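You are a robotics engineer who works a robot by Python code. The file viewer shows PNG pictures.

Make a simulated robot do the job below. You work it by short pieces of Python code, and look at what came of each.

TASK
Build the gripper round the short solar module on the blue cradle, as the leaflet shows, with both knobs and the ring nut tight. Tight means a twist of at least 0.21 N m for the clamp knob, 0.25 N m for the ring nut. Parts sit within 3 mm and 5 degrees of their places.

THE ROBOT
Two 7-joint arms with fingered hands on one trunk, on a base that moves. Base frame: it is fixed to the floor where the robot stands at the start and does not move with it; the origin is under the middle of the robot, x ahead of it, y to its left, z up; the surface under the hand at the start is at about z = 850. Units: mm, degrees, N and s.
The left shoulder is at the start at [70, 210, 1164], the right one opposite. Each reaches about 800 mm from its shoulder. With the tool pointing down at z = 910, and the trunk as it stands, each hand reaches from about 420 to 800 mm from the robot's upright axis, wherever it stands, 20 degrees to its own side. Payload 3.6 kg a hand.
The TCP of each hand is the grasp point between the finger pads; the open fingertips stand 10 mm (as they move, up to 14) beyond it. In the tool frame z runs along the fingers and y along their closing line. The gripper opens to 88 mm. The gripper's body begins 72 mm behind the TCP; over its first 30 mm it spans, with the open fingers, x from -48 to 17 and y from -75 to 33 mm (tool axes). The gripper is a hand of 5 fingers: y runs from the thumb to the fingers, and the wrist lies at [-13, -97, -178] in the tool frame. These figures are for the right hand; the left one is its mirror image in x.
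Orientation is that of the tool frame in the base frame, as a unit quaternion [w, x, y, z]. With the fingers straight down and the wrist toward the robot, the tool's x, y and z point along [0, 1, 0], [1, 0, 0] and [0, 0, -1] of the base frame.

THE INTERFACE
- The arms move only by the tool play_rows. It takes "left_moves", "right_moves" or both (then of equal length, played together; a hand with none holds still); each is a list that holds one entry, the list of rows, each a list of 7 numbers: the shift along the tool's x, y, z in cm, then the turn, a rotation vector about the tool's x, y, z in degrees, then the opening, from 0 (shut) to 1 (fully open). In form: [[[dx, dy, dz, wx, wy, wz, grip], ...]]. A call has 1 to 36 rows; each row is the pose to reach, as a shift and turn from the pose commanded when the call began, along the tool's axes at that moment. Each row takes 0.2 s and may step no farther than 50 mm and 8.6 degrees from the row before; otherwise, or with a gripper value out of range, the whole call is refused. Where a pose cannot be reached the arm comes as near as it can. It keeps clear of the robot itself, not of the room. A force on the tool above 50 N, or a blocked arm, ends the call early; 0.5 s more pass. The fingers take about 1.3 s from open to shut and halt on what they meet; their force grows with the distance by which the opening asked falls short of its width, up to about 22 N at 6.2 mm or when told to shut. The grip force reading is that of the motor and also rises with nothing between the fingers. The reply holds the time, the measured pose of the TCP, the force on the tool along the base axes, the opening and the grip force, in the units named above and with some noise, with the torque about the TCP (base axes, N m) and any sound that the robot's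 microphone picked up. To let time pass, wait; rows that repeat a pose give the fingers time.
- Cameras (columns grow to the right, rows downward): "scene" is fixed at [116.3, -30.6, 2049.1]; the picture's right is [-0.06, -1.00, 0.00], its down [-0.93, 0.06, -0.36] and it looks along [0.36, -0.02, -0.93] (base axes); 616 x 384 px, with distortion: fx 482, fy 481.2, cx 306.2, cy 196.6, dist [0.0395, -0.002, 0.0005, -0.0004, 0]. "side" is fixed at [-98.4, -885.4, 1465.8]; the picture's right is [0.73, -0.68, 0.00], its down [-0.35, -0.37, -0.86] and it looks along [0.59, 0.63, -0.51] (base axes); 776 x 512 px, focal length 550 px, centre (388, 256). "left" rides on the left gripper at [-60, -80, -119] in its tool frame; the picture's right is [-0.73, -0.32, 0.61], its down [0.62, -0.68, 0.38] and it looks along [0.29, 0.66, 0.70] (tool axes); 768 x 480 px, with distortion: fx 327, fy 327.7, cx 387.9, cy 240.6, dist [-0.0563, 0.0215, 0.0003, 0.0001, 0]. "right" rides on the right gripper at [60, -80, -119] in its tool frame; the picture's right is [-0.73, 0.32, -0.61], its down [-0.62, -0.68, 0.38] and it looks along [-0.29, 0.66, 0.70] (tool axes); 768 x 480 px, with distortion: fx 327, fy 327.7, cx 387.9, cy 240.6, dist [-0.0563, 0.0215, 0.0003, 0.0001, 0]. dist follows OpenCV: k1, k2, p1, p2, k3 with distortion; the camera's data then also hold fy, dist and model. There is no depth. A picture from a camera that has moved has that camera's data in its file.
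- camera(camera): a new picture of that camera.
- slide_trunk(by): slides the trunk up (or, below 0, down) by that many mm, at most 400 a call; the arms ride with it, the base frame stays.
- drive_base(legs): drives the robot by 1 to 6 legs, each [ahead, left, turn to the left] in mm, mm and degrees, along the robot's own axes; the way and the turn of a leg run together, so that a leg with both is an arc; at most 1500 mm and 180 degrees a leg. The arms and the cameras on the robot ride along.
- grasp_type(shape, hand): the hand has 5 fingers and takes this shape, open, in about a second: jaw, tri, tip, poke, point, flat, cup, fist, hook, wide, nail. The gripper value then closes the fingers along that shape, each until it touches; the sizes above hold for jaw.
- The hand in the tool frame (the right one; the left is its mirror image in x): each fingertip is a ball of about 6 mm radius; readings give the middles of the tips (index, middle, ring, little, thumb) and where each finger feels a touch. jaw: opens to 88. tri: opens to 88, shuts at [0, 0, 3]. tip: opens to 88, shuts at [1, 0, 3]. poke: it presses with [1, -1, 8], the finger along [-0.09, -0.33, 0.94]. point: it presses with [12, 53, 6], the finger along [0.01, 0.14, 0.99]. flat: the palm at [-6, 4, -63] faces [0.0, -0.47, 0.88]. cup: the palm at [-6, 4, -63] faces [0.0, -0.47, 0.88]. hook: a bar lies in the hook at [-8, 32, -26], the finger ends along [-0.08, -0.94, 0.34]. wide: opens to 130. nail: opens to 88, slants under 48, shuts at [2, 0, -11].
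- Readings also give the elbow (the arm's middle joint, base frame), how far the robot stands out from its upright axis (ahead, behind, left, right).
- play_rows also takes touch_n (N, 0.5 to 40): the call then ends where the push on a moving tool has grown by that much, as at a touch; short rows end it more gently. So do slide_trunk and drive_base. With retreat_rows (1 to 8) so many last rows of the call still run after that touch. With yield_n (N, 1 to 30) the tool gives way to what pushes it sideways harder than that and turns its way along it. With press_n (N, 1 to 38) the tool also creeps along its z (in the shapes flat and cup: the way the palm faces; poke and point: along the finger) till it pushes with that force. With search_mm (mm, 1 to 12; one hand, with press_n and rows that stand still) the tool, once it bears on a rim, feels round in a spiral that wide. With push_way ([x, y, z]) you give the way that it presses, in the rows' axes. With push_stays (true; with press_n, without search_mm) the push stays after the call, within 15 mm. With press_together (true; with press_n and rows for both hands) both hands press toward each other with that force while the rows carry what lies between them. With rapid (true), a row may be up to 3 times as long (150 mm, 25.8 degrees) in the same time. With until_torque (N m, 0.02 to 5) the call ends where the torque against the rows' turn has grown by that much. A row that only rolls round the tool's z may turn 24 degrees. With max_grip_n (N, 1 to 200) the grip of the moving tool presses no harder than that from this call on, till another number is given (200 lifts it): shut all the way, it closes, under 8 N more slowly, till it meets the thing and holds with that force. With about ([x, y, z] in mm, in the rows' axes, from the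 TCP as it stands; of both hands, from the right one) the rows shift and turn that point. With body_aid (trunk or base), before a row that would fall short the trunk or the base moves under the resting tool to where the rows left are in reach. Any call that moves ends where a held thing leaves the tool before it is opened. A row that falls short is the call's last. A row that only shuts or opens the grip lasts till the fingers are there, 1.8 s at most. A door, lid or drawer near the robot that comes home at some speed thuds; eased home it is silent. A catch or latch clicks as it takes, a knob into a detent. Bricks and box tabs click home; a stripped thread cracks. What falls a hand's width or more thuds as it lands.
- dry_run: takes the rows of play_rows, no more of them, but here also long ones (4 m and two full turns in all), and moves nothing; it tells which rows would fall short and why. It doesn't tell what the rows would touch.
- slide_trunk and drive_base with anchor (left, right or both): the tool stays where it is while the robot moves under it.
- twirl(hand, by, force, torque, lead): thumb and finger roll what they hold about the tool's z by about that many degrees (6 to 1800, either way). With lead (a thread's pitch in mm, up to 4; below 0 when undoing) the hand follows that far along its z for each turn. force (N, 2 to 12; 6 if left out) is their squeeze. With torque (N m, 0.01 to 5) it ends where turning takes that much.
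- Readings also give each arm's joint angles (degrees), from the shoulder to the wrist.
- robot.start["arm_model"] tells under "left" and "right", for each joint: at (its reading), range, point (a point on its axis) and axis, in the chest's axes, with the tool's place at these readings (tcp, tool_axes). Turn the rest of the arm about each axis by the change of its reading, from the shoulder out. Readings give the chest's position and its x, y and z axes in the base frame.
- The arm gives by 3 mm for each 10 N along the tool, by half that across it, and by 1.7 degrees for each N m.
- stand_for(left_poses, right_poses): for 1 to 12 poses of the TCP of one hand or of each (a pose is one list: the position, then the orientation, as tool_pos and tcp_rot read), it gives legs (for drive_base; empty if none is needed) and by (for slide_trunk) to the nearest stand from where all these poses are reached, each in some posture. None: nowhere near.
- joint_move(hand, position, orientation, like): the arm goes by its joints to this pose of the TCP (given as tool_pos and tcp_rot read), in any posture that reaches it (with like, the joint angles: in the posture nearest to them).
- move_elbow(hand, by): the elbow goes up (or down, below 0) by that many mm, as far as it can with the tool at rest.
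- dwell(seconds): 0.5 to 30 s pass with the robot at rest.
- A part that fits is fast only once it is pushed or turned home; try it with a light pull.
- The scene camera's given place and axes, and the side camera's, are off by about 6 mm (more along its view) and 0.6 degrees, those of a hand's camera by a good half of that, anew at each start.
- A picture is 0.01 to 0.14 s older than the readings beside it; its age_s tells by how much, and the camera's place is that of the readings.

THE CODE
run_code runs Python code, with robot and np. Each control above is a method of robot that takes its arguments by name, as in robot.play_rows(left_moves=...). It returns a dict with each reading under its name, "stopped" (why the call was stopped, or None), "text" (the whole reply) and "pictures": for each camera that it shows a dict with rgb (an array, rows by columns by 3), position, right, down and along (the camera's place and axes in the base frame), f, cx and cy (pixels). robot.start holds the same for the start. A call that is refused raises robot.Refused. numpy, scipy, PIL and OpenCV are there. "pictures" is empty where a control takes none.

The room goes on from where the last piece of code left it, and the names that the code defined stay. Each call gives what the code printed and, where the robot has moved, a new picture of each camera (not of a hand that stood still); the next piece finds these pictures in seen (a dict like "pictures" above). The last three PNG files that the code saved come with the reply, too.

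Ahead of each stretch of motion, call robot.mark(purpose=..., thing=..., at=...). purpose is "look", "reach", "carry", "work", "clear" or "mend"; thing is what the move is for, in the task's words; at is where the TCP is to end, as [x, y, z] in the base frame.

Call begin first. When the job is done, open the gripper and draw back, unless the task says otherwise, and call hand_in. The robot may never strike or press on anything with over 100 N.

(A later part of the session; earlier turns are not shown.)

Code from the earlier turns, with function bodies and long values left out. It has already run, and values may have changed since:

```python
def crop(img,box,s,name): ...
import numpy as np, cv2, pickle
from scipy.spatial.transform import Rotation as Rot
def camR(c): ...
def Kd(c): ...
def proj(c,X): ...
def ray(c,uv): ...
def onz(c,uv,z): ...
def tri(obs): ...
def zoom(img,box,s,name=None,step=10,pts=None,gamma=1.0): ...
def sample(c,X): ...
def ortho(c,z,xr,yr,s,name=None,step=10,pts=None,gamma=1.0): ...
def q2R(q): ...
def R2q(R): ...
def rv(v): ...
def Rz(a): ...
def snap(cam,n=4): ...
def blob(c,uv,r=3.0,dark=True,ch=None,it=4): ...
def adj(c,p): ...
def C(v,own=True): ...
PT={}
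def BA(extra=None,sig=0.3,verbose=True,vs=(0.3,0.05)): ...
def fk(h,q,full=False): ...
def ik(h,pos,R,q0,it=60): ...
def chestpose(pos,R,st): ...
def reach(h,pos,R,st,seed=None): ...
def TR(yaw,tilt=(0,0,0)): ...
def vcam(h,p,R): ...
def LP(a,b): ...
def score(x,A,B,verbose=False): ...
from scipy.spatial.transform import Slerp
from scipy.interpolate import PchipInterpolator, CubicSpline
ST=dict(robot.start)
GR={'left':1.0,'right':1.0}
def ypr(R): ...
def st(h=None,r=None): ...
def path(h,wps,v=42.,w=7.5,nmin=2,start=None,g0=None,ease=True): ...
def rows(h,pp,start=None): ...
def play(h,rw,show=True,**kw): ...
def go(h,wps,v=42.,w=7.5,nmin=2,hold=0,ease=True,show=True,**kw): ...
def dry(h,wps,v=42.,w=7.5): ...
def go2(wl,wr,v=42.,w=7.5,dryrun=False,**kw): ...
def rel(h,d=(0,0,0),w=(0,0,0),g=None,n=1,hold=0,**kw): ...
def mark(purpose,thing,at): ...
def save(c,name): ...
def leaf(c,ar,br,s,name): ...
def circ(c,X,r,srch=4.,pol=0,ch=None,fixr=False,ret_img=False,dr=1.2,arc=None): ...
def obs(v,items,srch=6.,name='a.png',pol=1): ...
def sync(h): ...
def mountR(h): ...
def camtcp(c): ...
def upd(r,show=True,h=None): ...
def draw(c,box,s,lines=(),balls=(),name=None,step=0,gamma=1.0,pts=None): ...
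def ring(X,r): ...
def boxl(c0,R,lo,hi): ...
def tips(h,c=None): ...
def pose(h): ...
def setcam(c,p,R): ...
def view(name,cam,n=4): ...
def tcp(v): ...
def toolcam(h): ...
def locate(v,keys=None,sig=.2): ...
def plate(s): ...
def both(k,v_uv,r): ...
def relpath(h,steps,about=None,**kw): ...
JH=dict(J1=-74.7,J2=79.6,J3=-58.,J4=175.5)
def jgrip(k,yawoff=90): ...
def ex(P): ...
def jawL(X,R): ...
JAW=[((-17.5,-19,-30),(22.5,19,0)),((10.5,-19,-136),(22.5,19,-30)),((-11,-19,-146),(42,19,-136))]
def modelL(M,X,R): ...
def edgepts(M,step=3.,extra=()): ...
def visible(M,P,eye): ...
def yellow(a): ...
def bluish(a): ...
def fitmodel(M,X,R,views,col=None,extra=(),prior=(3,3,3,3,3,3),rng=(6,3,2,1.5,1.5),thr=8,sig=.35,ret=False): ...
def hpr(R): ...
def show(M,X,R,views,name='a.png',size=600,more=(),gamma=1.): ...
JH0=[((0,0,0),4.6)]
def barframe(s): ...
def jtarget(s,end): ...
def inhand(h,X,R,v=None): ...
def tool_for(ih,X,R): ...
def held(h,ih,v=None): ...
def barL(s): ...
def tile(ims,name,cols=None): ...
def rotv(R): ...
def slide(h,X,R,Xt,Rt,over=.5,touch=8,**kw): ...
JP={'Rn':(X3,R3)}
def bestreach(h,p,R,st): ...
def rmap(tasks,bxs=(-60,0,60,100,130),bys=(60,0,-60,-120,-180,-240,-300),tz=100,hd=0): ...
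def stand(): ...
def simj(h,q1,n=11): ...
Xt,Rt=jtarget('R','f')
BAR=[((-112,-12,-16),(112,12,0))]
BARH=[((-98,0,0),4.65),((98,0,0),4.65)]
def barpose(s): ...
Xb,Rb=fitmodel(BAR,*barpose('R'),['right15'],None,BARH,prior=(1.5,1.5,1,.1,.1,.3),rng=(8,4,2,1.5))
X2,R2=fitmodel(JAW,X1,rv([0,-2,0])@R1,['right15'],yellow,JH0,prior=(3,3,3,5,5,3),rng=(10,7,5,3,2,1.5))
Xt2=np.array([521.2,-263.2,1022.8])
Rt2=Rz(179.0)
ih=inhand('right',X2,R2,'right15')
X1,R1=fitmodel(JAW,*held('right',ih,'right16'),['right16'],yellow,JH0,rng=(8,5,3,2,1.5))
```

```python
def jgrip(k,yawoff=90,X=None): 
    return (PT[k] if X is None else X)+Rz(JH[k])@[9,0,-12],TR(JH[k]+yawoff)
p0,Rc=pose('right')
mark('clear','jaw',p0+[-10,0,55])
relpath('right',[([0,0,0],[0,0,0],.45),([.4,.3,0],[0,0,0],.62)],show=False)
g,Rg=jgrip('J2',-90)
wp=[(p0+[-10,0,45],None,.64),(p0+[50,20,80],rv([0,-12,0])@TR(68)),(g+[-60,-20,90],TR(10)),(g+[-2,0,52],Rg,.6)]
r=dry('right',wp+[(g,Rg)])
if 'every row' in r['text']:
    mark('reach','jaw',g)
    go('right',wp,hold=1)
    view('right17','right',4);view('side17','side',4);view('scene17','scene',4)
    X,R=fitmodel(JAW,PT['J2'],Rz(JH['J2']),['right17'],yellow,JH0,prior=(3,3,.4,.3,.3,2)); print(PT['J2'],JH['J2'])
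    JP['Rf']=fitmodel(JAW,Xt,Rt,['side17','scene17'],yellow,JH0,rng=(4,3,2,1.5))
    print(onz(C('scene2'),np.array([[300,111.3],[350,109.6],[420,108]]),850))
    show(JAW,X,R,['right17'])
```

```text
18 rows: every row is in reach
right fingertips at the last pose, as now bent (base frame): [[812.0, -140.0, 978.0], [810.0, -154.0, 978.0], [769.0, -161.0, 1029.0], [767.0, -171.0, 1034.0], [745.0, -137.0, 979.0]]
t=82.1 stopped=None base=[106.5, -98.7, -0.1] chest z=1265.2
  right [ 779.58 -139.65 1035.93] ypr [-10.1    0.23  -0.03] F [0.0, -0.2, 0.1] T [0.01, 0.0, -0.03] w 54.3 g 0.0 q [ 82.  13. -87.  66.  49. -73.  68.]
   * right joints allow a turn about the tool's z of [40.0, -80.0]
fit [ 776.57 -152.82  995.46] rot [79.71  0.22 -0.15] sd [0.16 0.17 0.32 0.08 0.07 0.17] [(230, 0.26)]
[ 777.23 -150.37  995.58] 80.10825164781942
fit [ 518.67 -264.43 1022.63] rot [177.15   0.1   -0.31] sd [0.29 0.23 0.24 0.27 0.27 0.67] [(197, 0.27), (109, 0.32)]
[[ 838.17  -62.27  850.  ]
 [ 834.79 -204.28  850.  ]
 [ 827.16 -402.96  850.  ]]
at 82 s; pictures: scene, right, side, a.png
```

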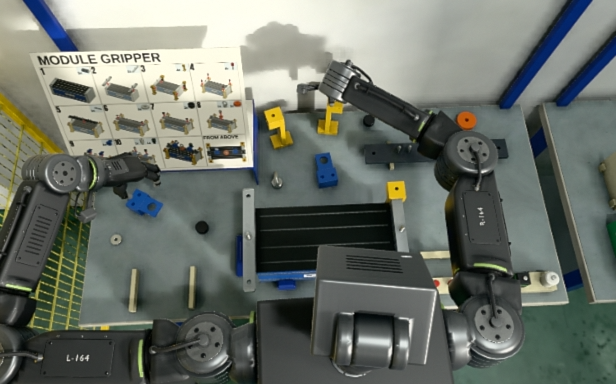

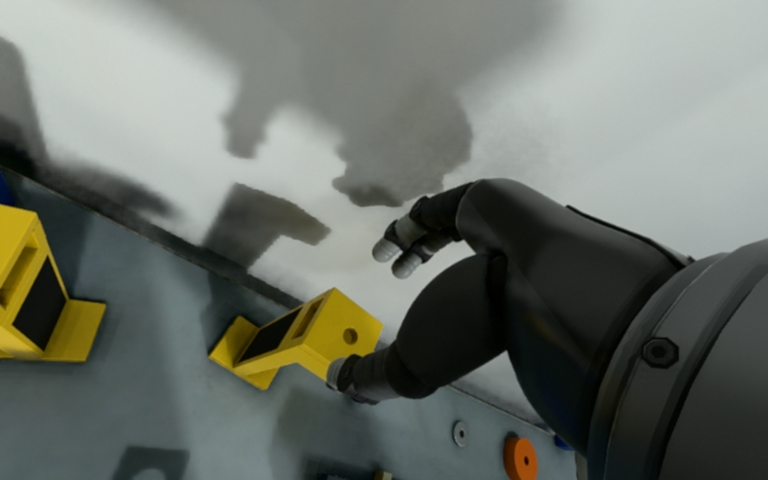

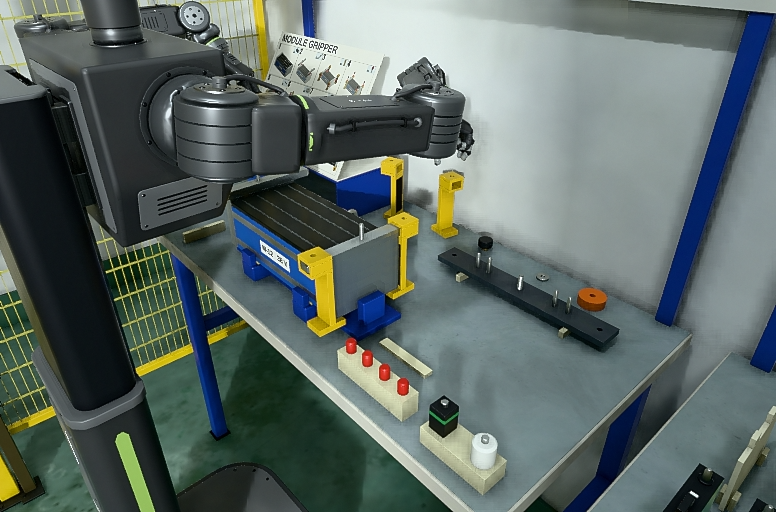

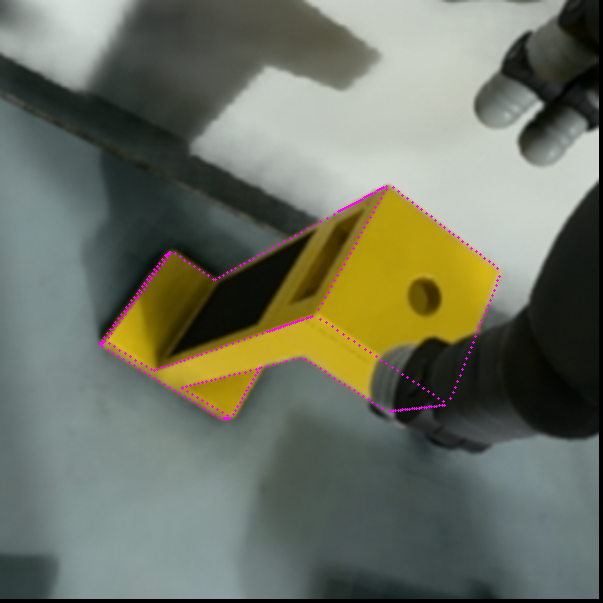

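```python
g,Rg=jgrip('J2',-90,X)
go('right',[(g+[0,0,25],Rg,.59),(g,Rg,.58)],v=25,hold=1)
view('right18','right',3)
X,R=fitmodel(JAW,X,R,['right18'],yellow,JH0,prior=(3,3,1,.3,.3,2)); a=inhand('right',X,R,'right18')[0]; print(a)
if abs(a[1])<3:
    rel('right',g=0.0)
    view('right19','right',3)
    X,R=fitmodel(JAW,X,R,['right19'],yellow,JH0,prior=(3,3,1,.5,.5,2)); ih=inhand('right',X,R,'right19'); print(ih)
    Xt,Rt=jtarget('L','f'); pre,Rp=tool_for(ih,Xt+Rt@[-55,0,0],Rt); print(pre,ypr(Rp))
    p0,Rc=pose('right')
    wp=[(p0+[-3,0,40],None),(p0+[-70,10,75],TR(8)),([610,-75,1062],TR(55)),(pre+[4,-55,35],TR(84)),(pre+[2,-12,8],Rp),(pre,Rp)]
    r=dry('right',wp+[(pre+Rt@[55,0,0],Rp)],v=35,w=7)
```

```text
t=83.4 stopped=None base=[106.5, -98.7, -0.1] chest z=1265.2
  right [ 773.96 -146.64  981.1 ] ypr [-9.59 -0.17  0.03] F [0.4, 1.0, 0.8] T [0.01, -0.01, 0.0] w 51.7 g 0.1 q [ 77.  14. -88.  65.  44. -68.  70.]
   * right joints allow a turn about the tool's z of [50.0, -80.0]
fit [ 774.64 -153.01  995.42] rot [79.5   0.16 -0.06] sd [0.3  0.25 0.39 0.1  0.09 0.19] [(221, 0.4)]
[ -6.16   1.77 -14.32]
t=84.9 stopped=None base=[106.5, -98.7, -0.1] chest z=1265.2
  right [ 774.14 -146.6   980.87] ypr [-9.59 -0.18  0.03] F [-0.1, -1.0, -0.9] T [0.04, -0.02, 0.0] w 30.1 g 21.9 q [ 77.  14. -88.  65.  44. -68.  71.]
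   * right_mean force [0.48, -0.08, 0.19]
   * right_touch [[6.8, 18.0, 3.3], [-8.3, 18.2, 3.0], None, None, [-0.1, -19.5, 1.9]]
   * right joints allow a turn about the tool's z of [50.0, -80.0]
fit [ 772.52 -152.92  995.64] rot [79.68  0.14 -0.84] sd [0.35 0.29 0.44 0.11 0.11 0.2 ] [(213, 0.36)]
(array([ -6.5 ,  -0.5 , -14.77]), array([[ 1.  ,  0.01, -0.  ],
       [ 0.01, -1.  , -0.01],
       [-0.  ,  0.01, -1.  ]]))
[ 573.73   74.13 1007.63] [90.1   0.62 -0.25]
20 rows: every row is in reach
right fingertips at the last pose, as now bent (base frame): [[514.0, 97.0, 1004.0], [529.0, 97.0, 1004.0], [541.0, 70.0, 1058.0], [550.0, 69.0, 1063.0], [521.0, 53.0, 1005.0]]
at 85 s; pictures: scene, right, side
```

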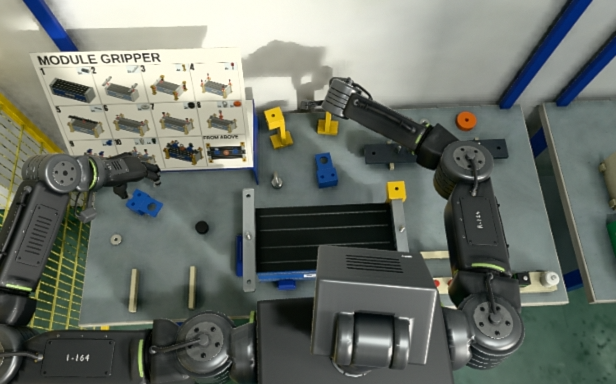

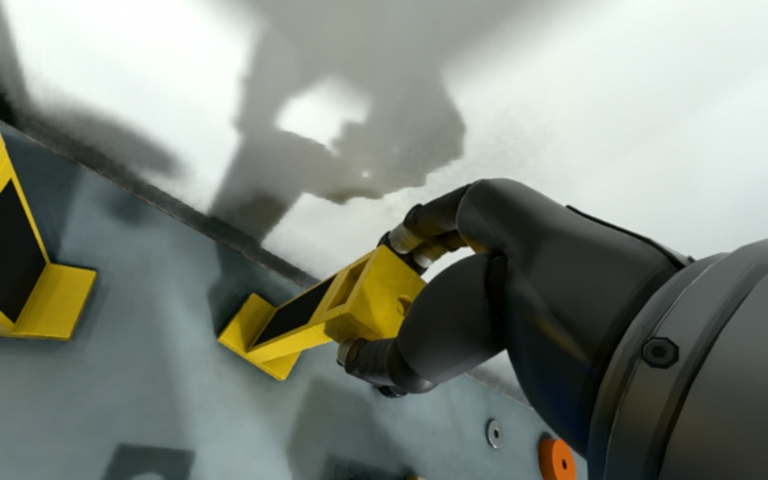

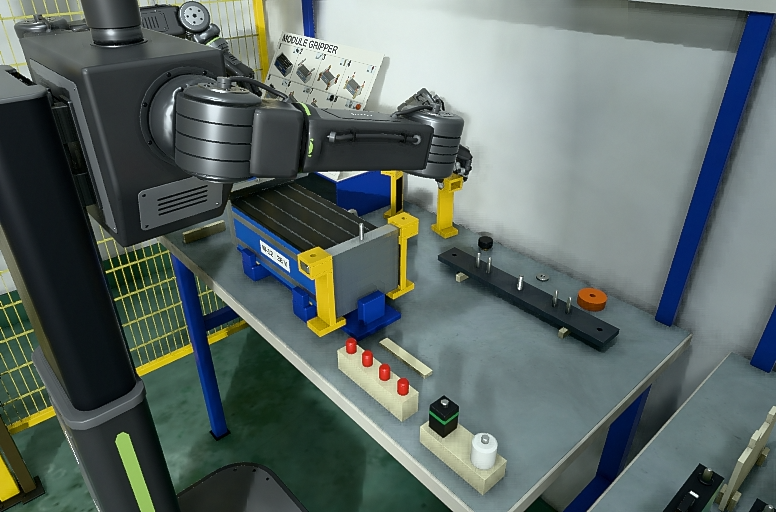

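```python
lib11=r'''
KF={}
def skew(v): return np.array([[0,-v[2],v[1]],[v[2],0,-v[0]],[-v[1],v[0],0]])
def kf_meas(h):
    p,R=pose(h); F=np.array(ST[h+'_ft_force'],float); F=F*(np.abs(F)>1.2); Ft=R.T@F; p=p-R@(Ft*[.15,.15,.3])
    N=np.diag([1.3**2]*3+[.15**2]*3)
    if h not in KF: KF[h]=[p,R,N.copy()]; return np.zeros(6)
    pc,Rc,P=KF[h]; y=np.r_[p-pc,rotv(R@Rc.T)]
    if np.linalg.norm(y[:3])>7 or np.linalg.norm(y[3:])>1.5: print('  (off the aim by',y,')'); KF[h]=[p,R,N*2]; return y
    K=P@np.linalg.inv(P+N); d=K@y; KF[h]=[pc+d[:3],rv(d[3:])@Rc,(np.eye(6)-K)@P]; return y
def kf_move(h,row):
    pc,Rc,P=KF[h]; d=Rc@np.array(row[:3])*10; A=np.eye(6); A[:3,3:]=-skew(d)*np.pi/180
    KF[h]=[pc+d,Rc@rv(row[3:6]),A@P@A.T+np.diag([.3**2]*3+[.04**2]*3)]
def cmd(h,k=.7):
    if h not in KF: kf_meas(h)
    p,R=pose(h); pc,Rc,_=KF[h]; return p+k*(pc-p),rv(k*rotv(Rc@R.T))@R
def after(h,r,row,kw):
    if r.get('stopped') or any(k in kw for k in('press_n','yield_n','body_aid')) or h not in KF: KF.pop(h,None); kf_meas(h)
    else:
        kf_move(h,row); y=kf_meas(h); print('  track err',h,y)
def play(h,rw,show=True,**kw):
    if h not in KF: kf_meas(h)
    r=robot.play_rows(**{h+'_moves':[rw]},**kw); GR[h]=rw[-1][6]; upd(r,show,h); after(h,r,rw[-1],kw); return r
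def body(r): KF.clear(); return upd(r)
def path(h,wps,v=42.,w=7.5,nmin=2,start=None,g0=None,ease=True):
    p0,Rs=start or cmd(h); Ps=[p0];Rr=[Rs];G=[GR[h] if g0 is None else g0]
    for wp in wps:
        wp=list(wp)+[None]*(3-len(wp))
        Ps.append(Ps[-1] if wp[0] is None else np.array(wp[0],float)); Rr.append(Rr[-1] if wp[1] is None else wp[1]); G.append(G[-1] if wp[2] is None else wp[2])
    Ps=np.array(Ps); L=[0]
    for i in range(1,len(Ps)):
        a=np.degrees(Rot.from_matrix(Rr[i-1].T@Rr[i]).magnitude())
        L.append(L[-1]+max(np.linalg.norm(Ps[i]-Ps[i-1])/v,a/w,abs(G[i]-G[i-1])*5,1e-3))
    L=np.array(L); s=np.linspace(0,L[-1],400)
    Pp=PchipInterpolator(L,Ps)(s) if len(Ps)>2 else np.array([np.interp(s,L,Ps[:,k]) for k in range(3)]).T
    sl=Slerp(L,Rot.from_matrix(Rr)); RR=sl(s); GG=np.interp(s,L,G)
    c=np.r_[0,np.cumsum(np.maximum.reduce([np.linalg.norm(np.diff(Pp,axis=0),axis=1)/v,np.degrees((RR[:-1].inv()*RR[1:]).magnitude())/w,np.abs(np.diff(GG))*5,np.full(399,1e-6)]))]
    T=c[-1]
    def W(n):
        wt=np.ones(n)
        if ease and n>=6: wt[0]=.5;wt[-3:]=[.7,.38,.12]
        elif ease and n>=3: wt[0]=.6;wt[-2:]=[.7,.25]
        return wt
    n=nmin
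    while W(n).sum()/W(n).max()<T: n+=1
    wt=W(n); u=np.cumsum(wt)/wt.sum()*T; si=np.clip(np.interp(u,c,s),0,L[-1])
    return [(np.array([np.interp(x,s,Pp[:,k]) for k in range(3)]),sl(x).as_matrix(),float(np.interp(x,L,G))) for x in si]
def rows(h,pp,start=None):
    p0,Rs=start or cmd(h); out=[]
    for p,R,g in pp:
        out.append([float(a) for a in np.r_[Rs.T@(p-p0)/10,rotv(Rs.T@R),np.clip(g,0,1)]])
    return out
def go2(wl,wr,v=42.,w=7.5,dryrun=False,**kw):
    n=max(len(path('left',wl,v,w)),len(path('right',wr,v,w)))
    a=rows('left',path('left',wl,v,w,n));b=rows('right',path('right',wr,v,w,n))
    if dryrun: r=robot.dry_run(left_moves=[a],right_moves=[b]); print(n,r['text']); return r
    r=robot.play_rows(left_moves=[a],right_moves=[b],**kw);GR['left']=a[-1][6];GR['right']=b[-1][6]; upd(r)
    after('left',r,a[-1],kw);after('right',r,b[-1],kw); return r
def safego(h,wps,then=(),v=42.,w=7.5,**kw):
    rw=rows(h,path(h,list(wps)+list(then),v,w))
    if len(rw)>36: rw=rw[::2]+[rw[-1]]
    r=robot.dry_run(**{h+'_moves':[rw]})
    if 'every row is in reach' not in r['text']: raise RuntimeError(r['text'])
    return go(h,wps,v=v,w=w,**kw)
'''
open('lib.py','a').write(lib11); exec(lib11)
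mark('carry','jaw',pre+Rt@[55,0,0])
safego('right',wp,v=35,w=7)
view('right20','right',4);view('side20','side',4);view('scene20','scene',4);view('left20','left',4)
```

```text
t=89.2 stopped=None base=[106.5, -98.7, -0.1] chest z=1267.7
  right [ 575.31   74.93 1008.42] ypr [90.15  0.72 -0.32] F [0.3, -1.2, -3.1] T [0.01, -0.02, -0.02] w 27.8 g 21.4 q [ 77.   2. -87.  77.  88. -54. -20.]
   * right_touch [[7.2, 18.4, 3.3], [-8.6, 18.6, 3.0], None, None, [0.1, -19.8, 1.9]]
   * right joints allow a turn about the tool's z of [110.0, -40.0]
  track err right [ 1.58  0.81  1.72 -0.09 -0.07  0.05]
at 89 s; pictures: scene, right, side
```

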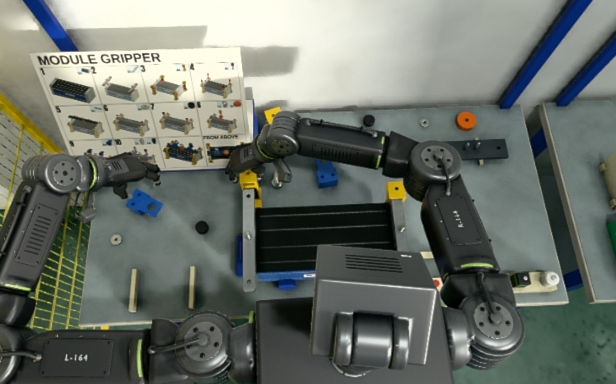

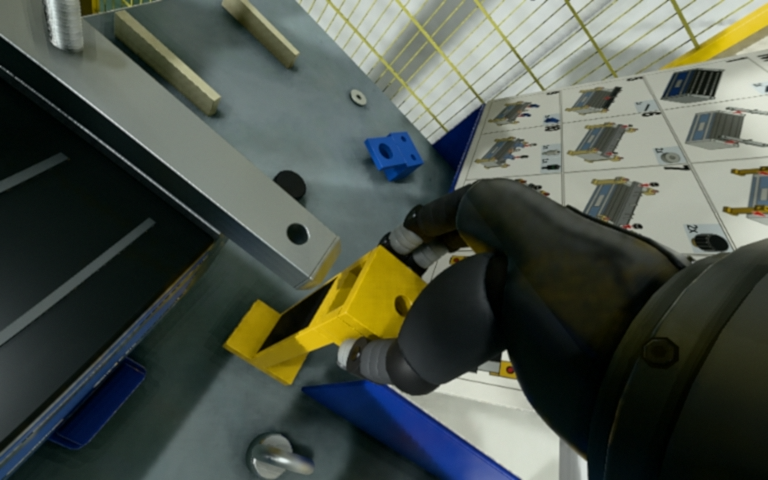

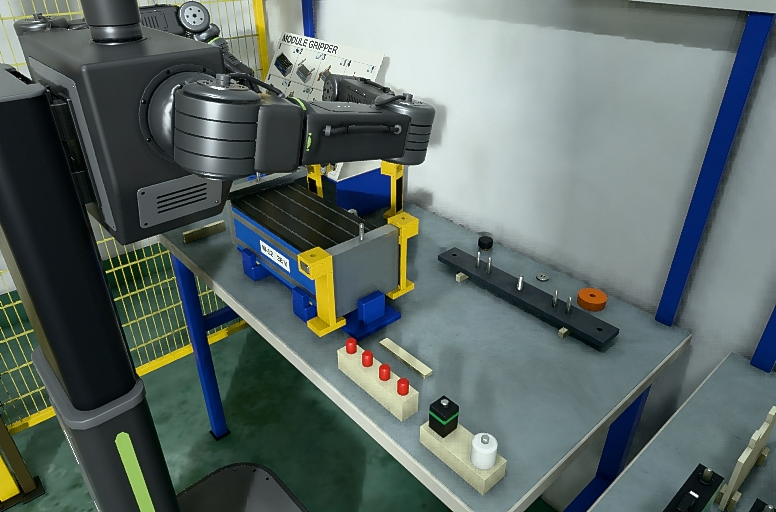

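```python
X1,R1=fitmodel(JAW,*held('right',ih,'right20'),['right20'],yellow,JH0,prior=(3,3,3,5,5,3),rng=(12,8,5,3,2,1.5))
Xb,Rb=fitmodel(BAR,*barpose('L'),['right20'],None,BARH,prior=(1.5,1.5,1,.1,.1,.3),rng=(8,4,2,1.5))
print('bar was',barpose('L')[0],hpr(barpose('L')[1]),'far hole now',Xb+Rb@[98,0,0],PT['BLf'],circ(C('right20'),PT['BLf'],4.65,4,1))
X2,R2=fitmodel(JAW,X1,R1,['left20','scene20'],yellow,JH0,prior=(3,3,3,2,2,2),rng=(5,3,2,1.5))
Xb2,Rb2=fitmodel(BAR,*barpose('L'),['left20','scene20'],None,BARH,prior=(1.5,1.5,1,.1,.1,.3),rng=(4,2,1.5)); print(Xb2+Rb2@[98,0,0])
tile([draw(C('right20'),(190,150,450,400),4,modelL(BAR,Xb,Rb)+modelL(JAW,X1,R1)+[ring(Xb+Rb@[98,0,0],4.65)]+boxl(X1,R1,(22.4,-13,-24),(22.5,13,-6))),draw(C('left20'),(350,60,550,260),4,modelL(JAW,X2,R2)+modelL(BAR,Xb2,Rb2))],'a.png')
```

```text
fit [ 578.9    71.98 1025.84] rot [175.67  -0.44  -3.41] sd [0.24 0.38 0.52 0.12 0.09 0.24] [(187, 0.65)]
fit [ 428.78   74.81 1016.11] rot [-0.68  0.02 -0.  ] sd [0.12 0.32 0.61 0.1  0.1  0.12] [(71, 0.34)]
bar was [ 427.35   75.48 1015.31] [-0.63  0.    0.  ] far hole now [ 526.77   73.65 1016.11] [ 525.17   74.4  1015.43] (array([ 526.82,   74.08, 1015.43]), np.float64(4.631117875338756), np.float64(0.0892843068969804), array([297.16, 233.53]))
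fit [ 579.46   73.75 1023.93] rot [-179.18   -0.17   -2.71] sd [0.25 0.27 0.27 0.13 0.14 0.4 ] [(192, 0.38), (166, 0.34)]
fit [ 428.43   75.15 1015.25] rot [-0.78 -0.03 -0.01] sd [0.29 0.21 0.23 0.1  0.09 0.11] [(91, 0.45), (147, 0.39)]
[ 526.42   73.81 1015.27]
at 89 s; pictures: a.png
```

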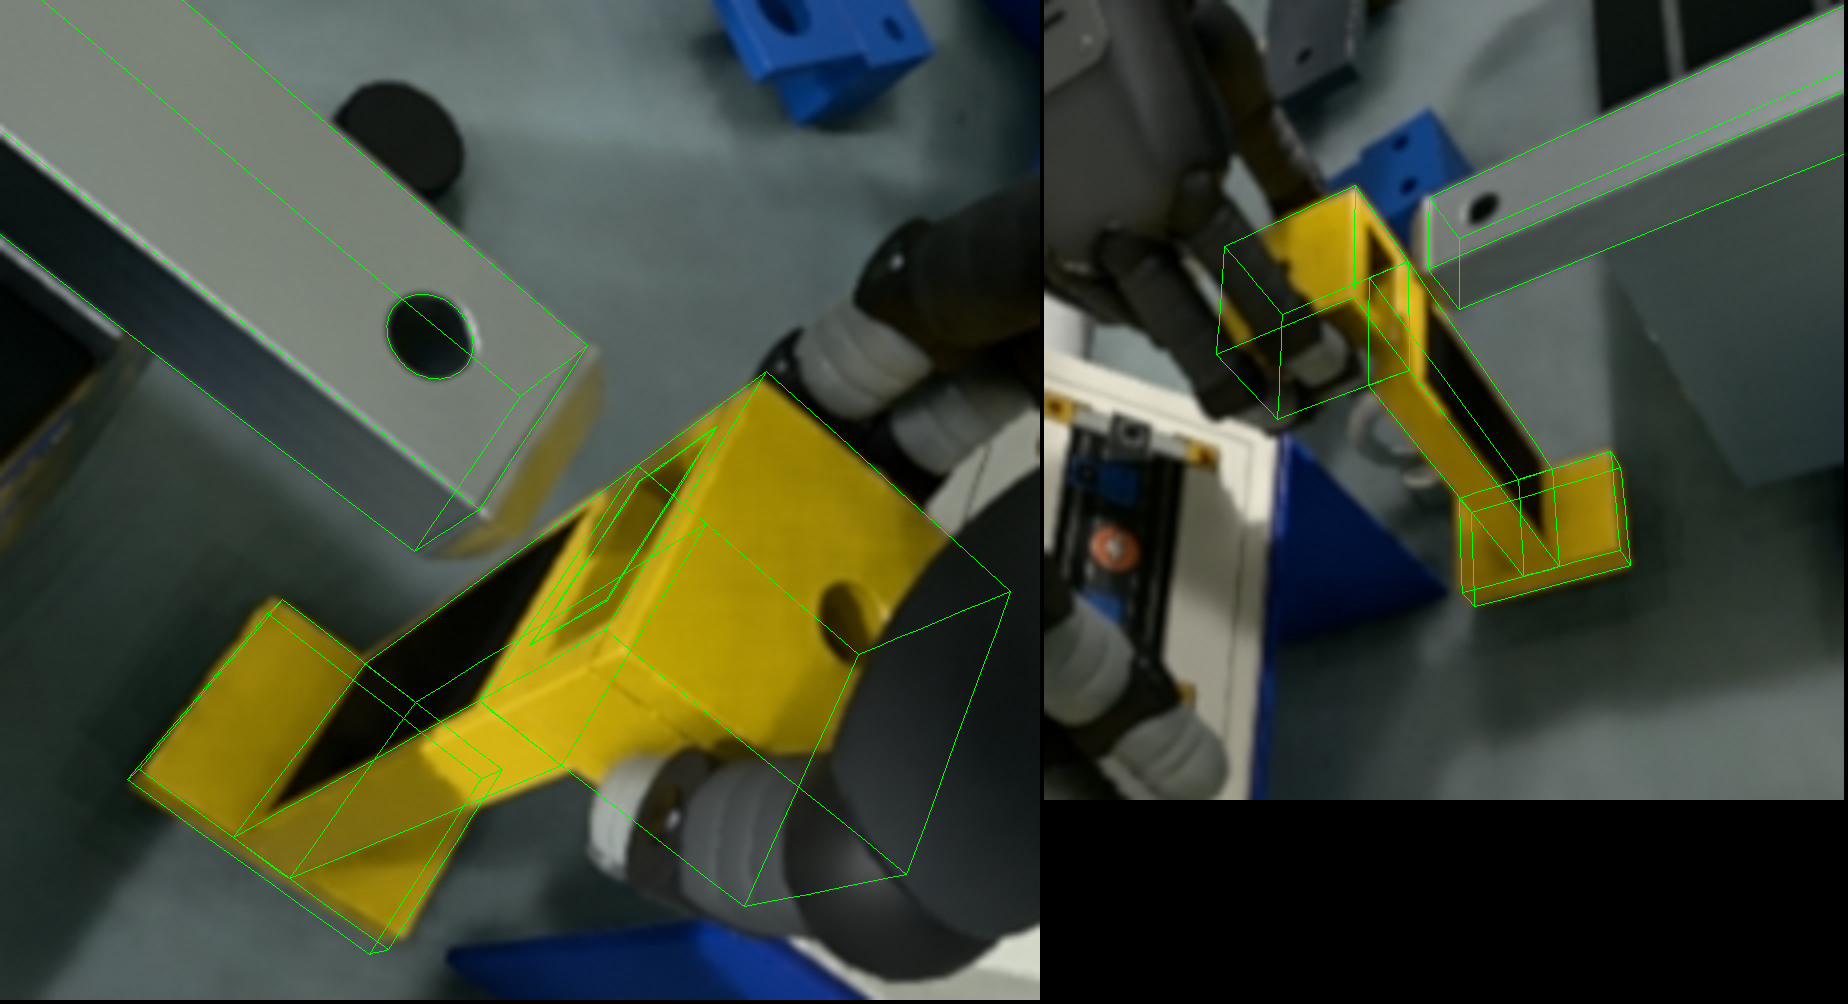

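```python
X1,R1=fitmodel(JAW,X2+[.4,0,.6],R2,['right20'],yellow,JH0,prior=(3,3,3,3,3,3),rng=(3,2,1.5,1.5))
X3,R3=fitmodel(JAW,X1,R1,['right20','left20','scene20'],yellow,JH0,prior=(3,3,3,3,3,3),rng=(3,2,1.5))
draw(C('right20'),(190,200,450,400),5,modelL(JAW,X1,R1)+boxl(X1,R1,(22.4,-13,-24),(22.5,13,-6))+[ring(X1,4.6)],name='a.png')
```

```text
fit [ 580.43   73.41 1024.03] rot [179.11  -0.03  -2.7 ] sd [0.23 0.32 0.42 0.1  0.09 0.22] [(193, 0.24)]
fit [ 580.23   73.32 1024.16] rot [179.36   0.    -2.71] sd [0.11 0.11 0.14 0.06 0.06 0.19] [(191, 0.27), (192, 0.65), (166, 0.42)]
at 89 s; pictures: a.png
```

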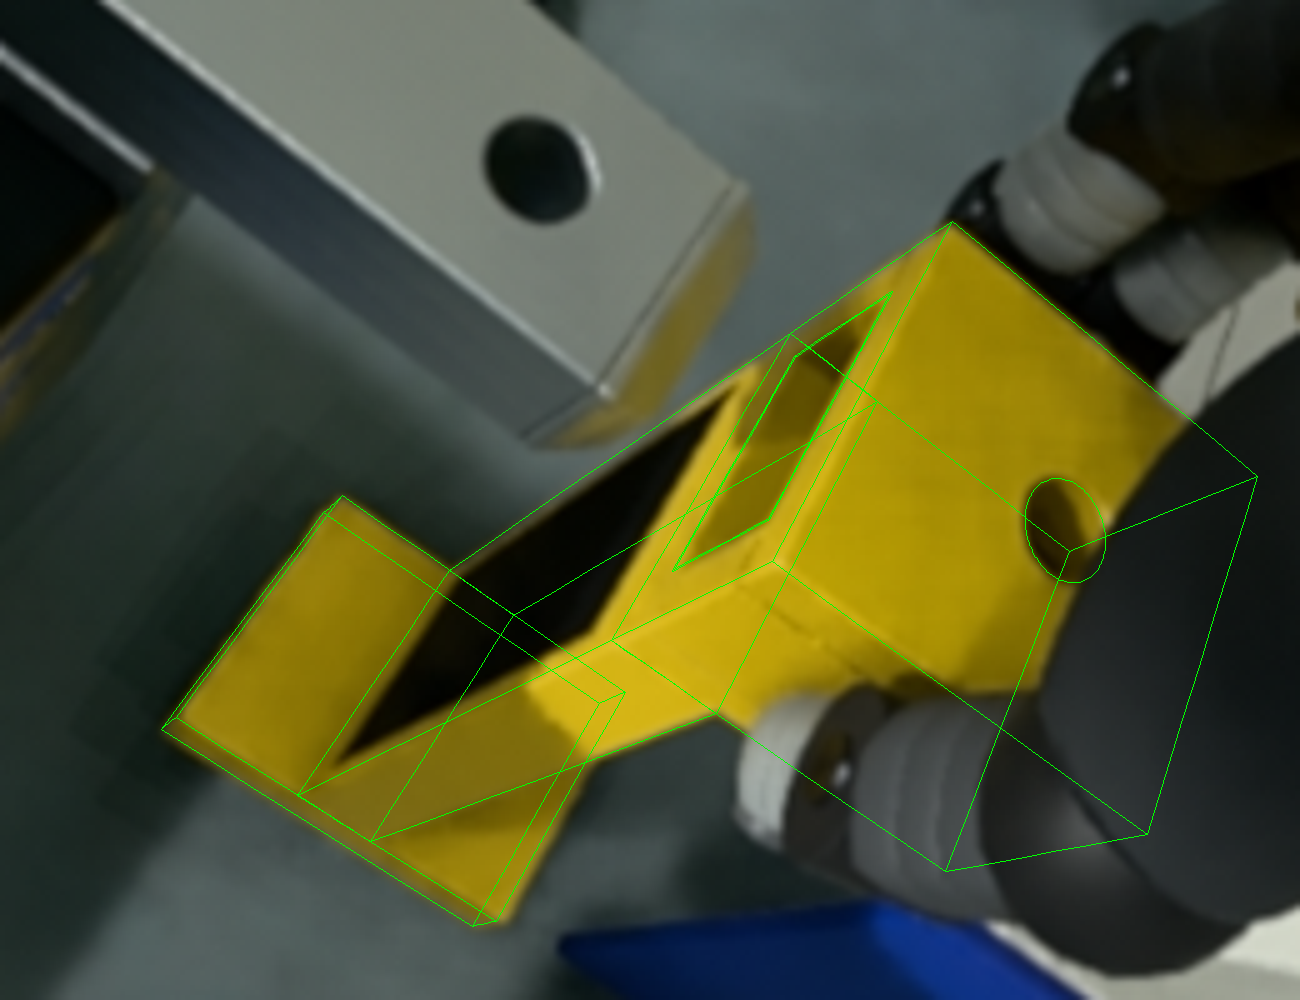

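```python
Xt2=np.array([526.8,73.9,1023.0]); Rt2=Rz(179.3)
ih=inhand('right',X1,R1,'right20')
mark('work','jaw',tool_for(ih,Xt2,Rt2)[0])
slide('right',X1,R1,Xt2,Rt2,over=0.)
view('right21','right',4);view('left21','left',4);view('scene21','scene',4)
X1,R1=fitmodel(JAW,*held('right',ih,'right21'),['right21'],yellow,JH0,rng=(3,2,1.5))
X3,R3=fitmodel(JAW,X1,R1,['left21','scene21'],yellow,JH0,rng=(4,3,2,1.5)); print(Xt2)
tile([draw(C('right21'),(190,150,450,400),4,modelL(JAW,X1,R1)),draw(C('left21'),(400,60,600,260),4,modelL(JAW,Xt2,Rt2))],'a.png')
```

```text
slide 53.6300075492621 [-0.   -0.17 -1.03] [0.03 2.7  0.19]
t=92.1 stopped=None base=[106.5, -98.7, -0.1] chest z=1266.5
  right [ 521.8    76.86 1009.48] ypr [90.02  0.55  2.3 ] F [1.1, -1.7, -3.0] T [0.0, 0.03, -0.05] w 27.4 g 22.0 q [ 78.   5. -90.  88.  85. -52.  -8.]
   * right_touch [[7.3, 18.2, 3.1], [-7.4, 17.6, 2.3], None, None, [-1.7, -20.0, 1.5]]
   * right joints allow a turn about the tool's z of [100.0, -60.0]
  track err right [ 1.64  2.04  2.64  0.07 -0.14 -0.29]
fit [ 527.99   75.36 1024.11] rot [179.41   0.34  -1.21] sd [0.2  0.36 0.49 0.16 0.09 0.25] [(100, 0.28)]
fit [ 528.27   75.2  1023.36] rot [-178.37    0.11   -1.03] sd [0.2  0.33 0.38 0.18 0.12 0.44] [(142, 0.24), (89, 0.45)]
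[ 526.8   73.9 1023. ]
at 92 s; pictures: scene, right, side, a.png
```

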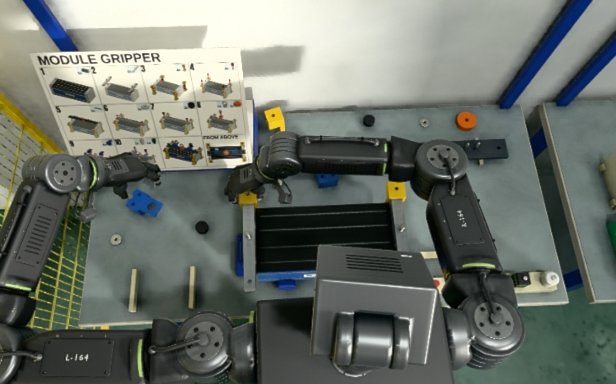

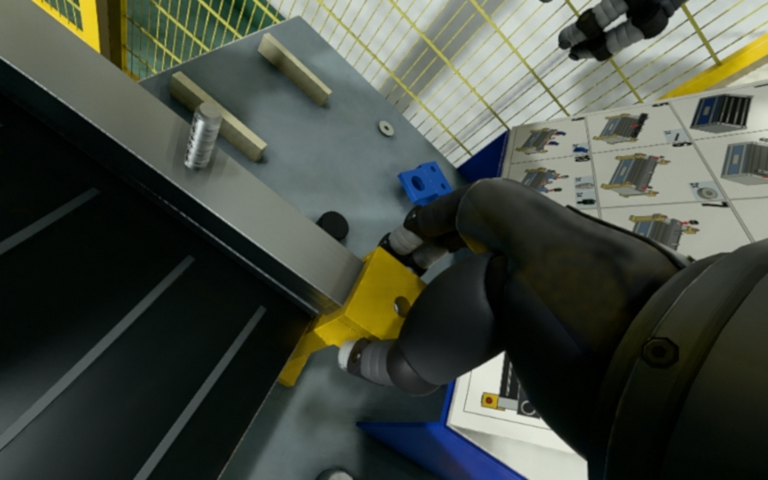

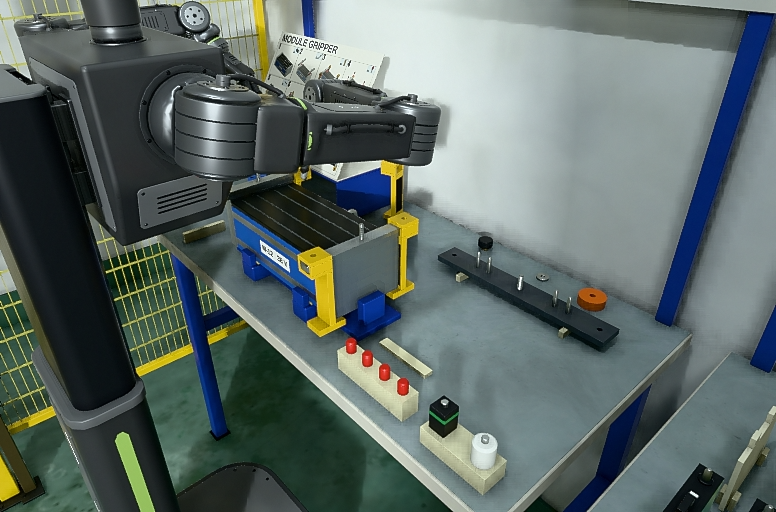

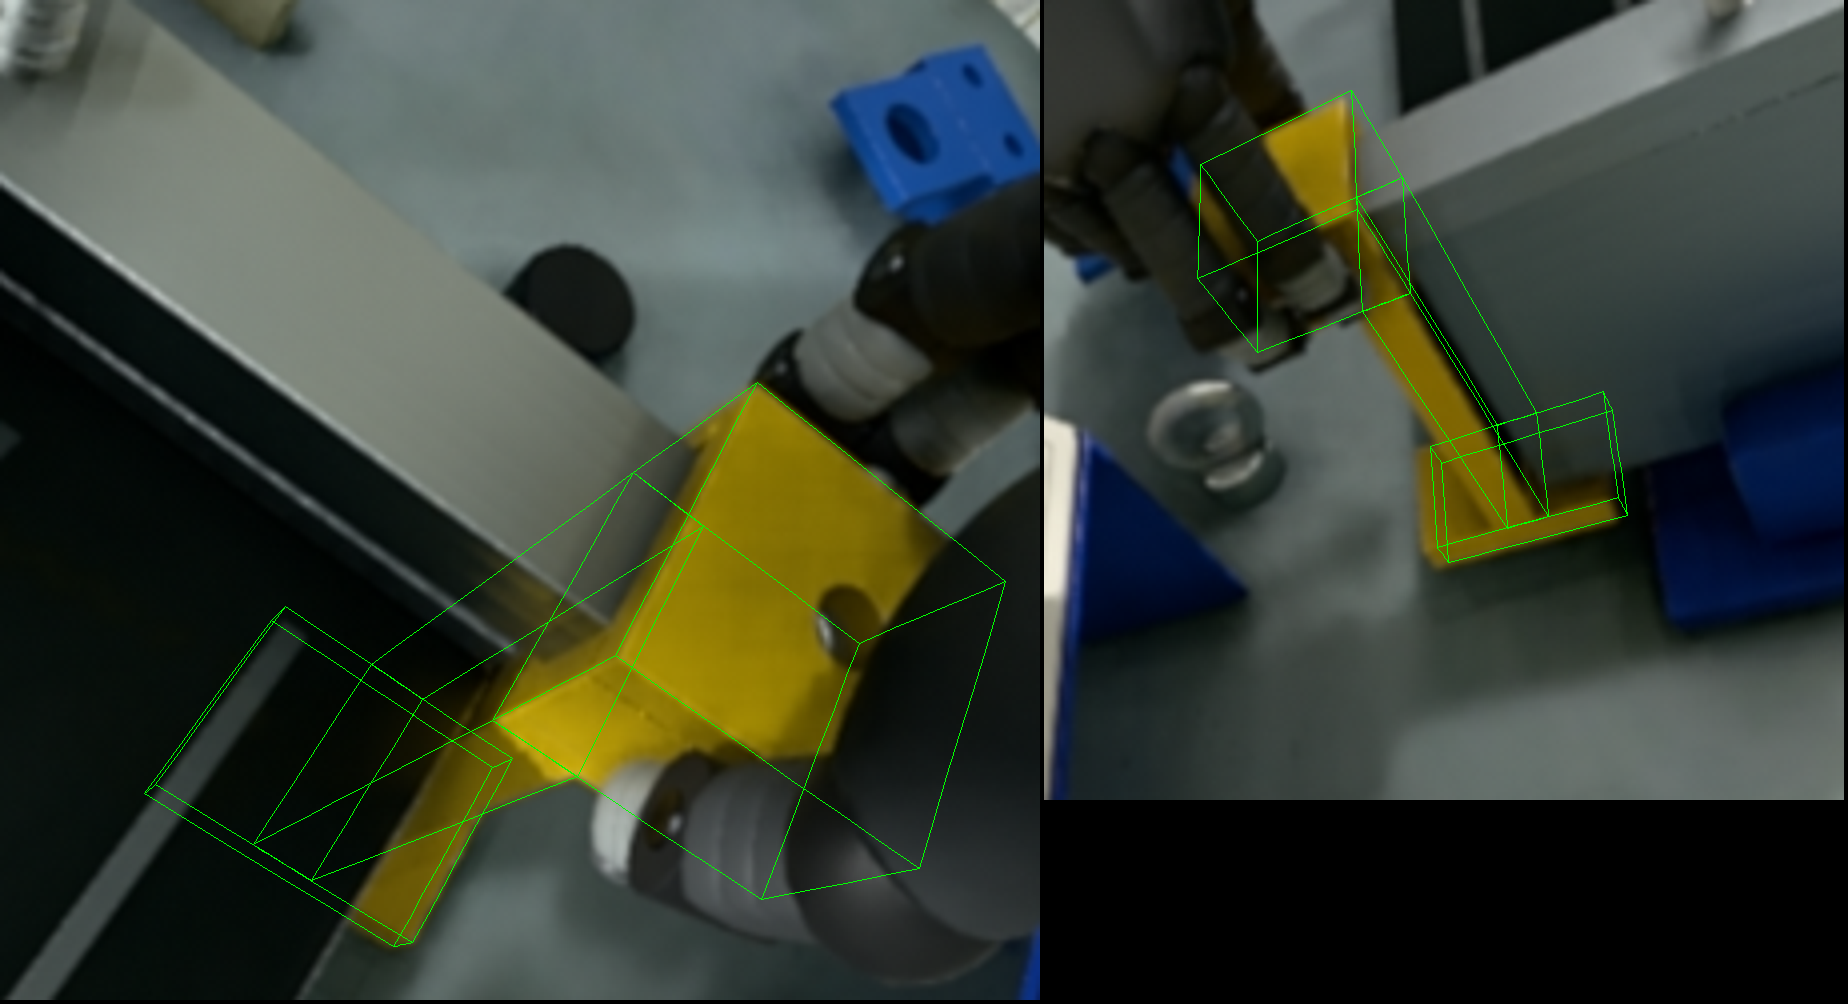

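```python
relpath('right',[([-1,-.4,-.5],[0,.5,0]),([-2,-.8,-1],[0,1,0])],about=X1)
p0,Rc=pose('right')
mark('clear','jaw',p0+[0,0,55])
relpath('right',[([0,0,0],[0,0,0],.45),([0,0,0],[0,0,0],.62)],show=False)
g,Rg=jgrip('J1',90)
wp=[(p0+[0,-2,45],None,.64),(p0+[45,-55,85],TR(68)),(g+[-70,-25,90],TR(30)),(g+[-2,0,52],Rg,.62)]
mark('reach','jaw',g)
safego('right',wp,[(g,Rg)])
view('right22','right',4);view('side22','side',4);view('scene22','scene',4);view('left22','left',4)
X,R=fitmodel(JAW,PT['J1'],Rz(JH['J1']),['right22'],yellow,JH0,prior=(3,3,.4,.3,.3,2)); print(PT['J1'],JH['J1'])
JP['Lf']=fitmodel(JAW,Xt,Rt,['left22','scene22'],yellow,JH0,rng=(4,3,2,1.5))
show(JAW,X,R,['right22'])
```

```text
t=92.9 stopped=None base=[106.5, -98.7, -0.1] chest z=1266.4
  right [ 519.39   75.8  1007.1 ] ypr [90.08  0.47  3.4 ] F [0.9, 1.0, -0.6] T [0.0, -0.06, -0.03] w 27.4 g 22.2 q [ 77.   5. -90.  88.  86. -53.  -9.]
   * right_touch [[7.2, 18.0, 2.3], [-8.1, 18.6, 2.8], None, None, [-1.1, -19.7, 1.8]]
   * right joints allow a turn about the tool's z of [100.0, -60.0]
  track err right [ 0.75  0.61 -0.71  0.1  -0.01 -0.11]
  track err right [ 0.25 -0.75 -1.32 -0.04  0.08 -0.04]
t=98.0 stopped=None base=[106.5, -98.7, -0.1] chest z=1263.1
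  right [ 745.74    2.44 1036.04] ypr [16.01  0.34 -0.29] F [0.5, 0.1, 0.5] T [0.04, 0.02, -0.01] w 56.2 g 0.0 q [ 85.  -1. -92.  58.  58. -61.  52.]
   * right joints allow a turn about the tool's z of [40.0, -60.0]
  track err right [ 1.84  0.94  0.14 -0.39  0.27  0.16]
fit [744.06   8.7  995.58] rot [-74.08  -0.05  -0.12] sd [0.17 0.09 0.29 0.09 0.08 0.19] [(234, 0.25)]
[743.5    9.97 995.55] -74.16028318920432
fit [ 526.28   74.17 1022.33] rot [-179.86    0.19   -0.14] sd [0.15 0.21 0.22 0.14 0.13 0.39] [(203, 0.29), (121, 0.25)]
at 98 s; pictures: scene, right, side, a.png
```

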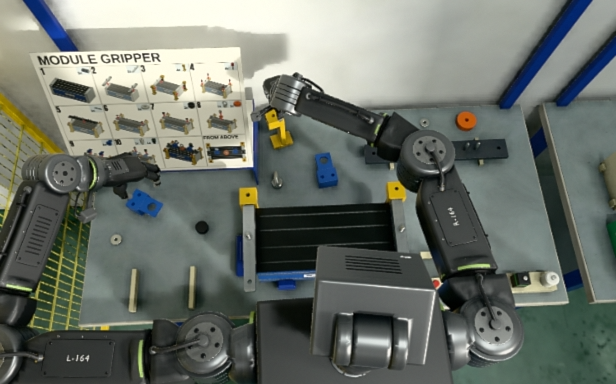

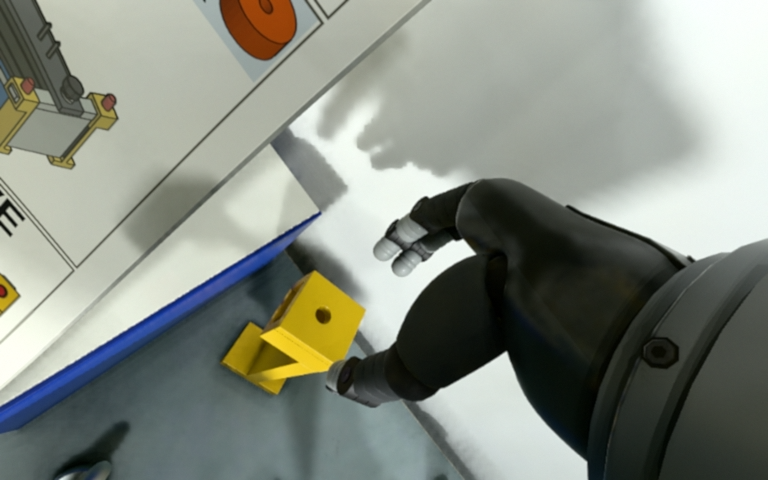

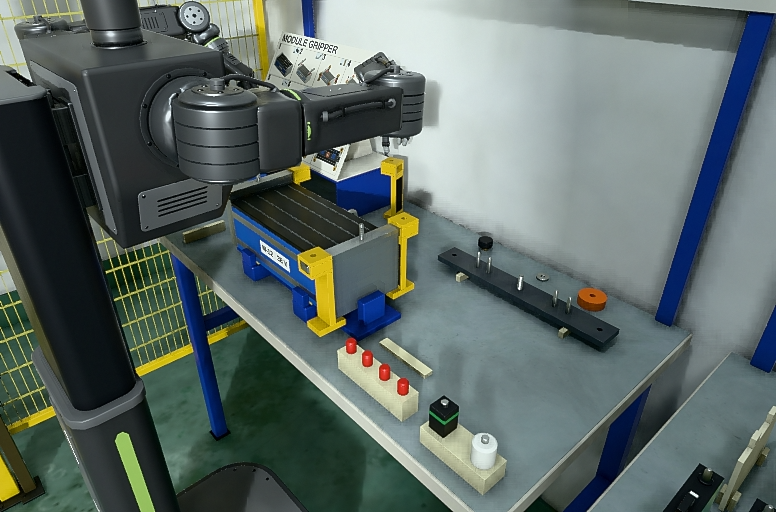

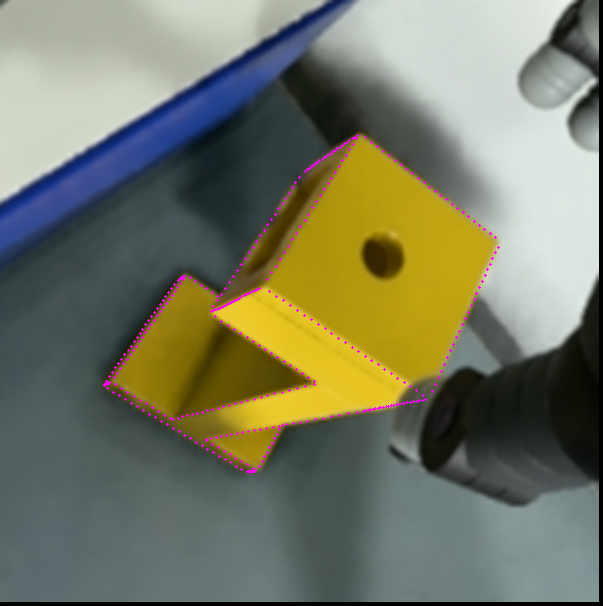

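```python
g,Rg=jgrip('J1',90,(X+PT['J1'])/2); g=g-Rz(JH['J1'])@[1,0,0]
go('right',[(g+[0,0,25],Rg,.6),(g,Rg,.59)],v=25)
view('right23','right',3)
X,R=fitmodel(JAW,X,R,['right23'],yellow,JH0,prior=(3,3,1,.3,.3,2)); a=inhand('right',X,R,'right23')[0]; print(a)
if abs(a[1])<3:
    rel('right',g=0.0)
    view('right24','right',3)
    X,R=fitmodel(JAW,X,R,['right24'],yellow,JH0,prior=(3,3,1,.5,.5,2),rng=(4,3,2,1.5)); ih=inhand('right',X,R,'right24'); print(ih)
    Xt,Rt=jtarget('L','n'); pre,Rp=tool_for(ih,Xt+Rt@[-55,0,0],Rt); print(pre,ypr(Rp))
    p0,Rc=pose('right')
    wp=[(p0+[0,-4,35],None),(p0+[-55,-45,120],TR(30)),([600,-40,1170],TR(55)),([480,-40,1175],TR(75))]
    r=dry('right',wp,v=35,w=7)
    print([bestreach('right',p,TR(y),(-50,-80,0,100)) for p,y in((pre,89),(pre+[0,-60,150],85))])
```

```text
t=99.2 stopped=None base=[106.5, -98.7, -0.1] chest z=1264.4
  right [744.65   1.84 981.84] ypr [16.08  0.19  0.11] F [0.6, 0.3, 0.0] T [0.05, 0.0, -0.01] w 53.6 g 0.0 q [ 80.  -3. -95.  54.  56. -55.  53.]
   * right joints allow a turn about the tool's z of [40.0, -50.0]
  track err right [-0.97  0.3  -1.67 -0.03  0.28  0.27]
fit [741.74   7.9  995.04] rot [-74.08   0.12  -0.08] sd [0.24 0.08 0.3  0.08 0.09 0.17] [(211, 0.24)]
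[  6.65  -1.16 -13.19]
t=100.7 stopped=None base=[106.5, -98.7, -0.1] chest z=1264.4
  right [744.64   1.84 981.58] ypr [16.02  0.19  0.12] F [-0.4, 0.2, -0.3] T [0.02, 0.01, -0.01] w 31.1 g 21.7 q [ 80.  -3. -95.  54.  56. -55.  53.]
   * right_mean force [0.05, 0.13, 0.17]
   * right_touch [[7.1, 18.8, 2.6], [-7.0, 18.4, 2.9], None, None, [0.4, -20.0, 2.4]]
   * right joints allow a turn about the tool's z of [40.0, -50.0]
  track err right [-0.75  0.15 -1.45 -0.02  0.2   0.15]
fit [742.2    8.08 995.39] rot [-74.03   0.09   0.13] sd [0.23 0.08 0.3  0.07 0.09 0.17] [(209, 0.22)]
(array([  6.7 ,  -0.67, -13.79]), array([[-1., -0., -0.],
       [-0.,  1., -0.],
       [ 0., -0., -1.]]))
[ 281.25   77.74 1008.39] [89.42  0.09 -0.  ]
14 rows: every row is in reach
right fingertips at the last pose, as now bent (base frame): [[478.0, -18.0, 1171.0], [493.0, -22.0, 1171.0], [498.0, -51.0, 1223.0], [506.0, -55.0, 1228.0], [473.0, -62.0, 1172.0]]
[(np.float64(27.36026762832884), array([ 78.1 ,   9.36, -93.71, 109.66,  68.18, -52.56,  14.96])), (np.float64(23.30832949792739), array([102.95,  20.95, -88.08, 120.69,  92.79, -53.82,  18.54]))]
at 101 s; pictures: scene, right, side
```

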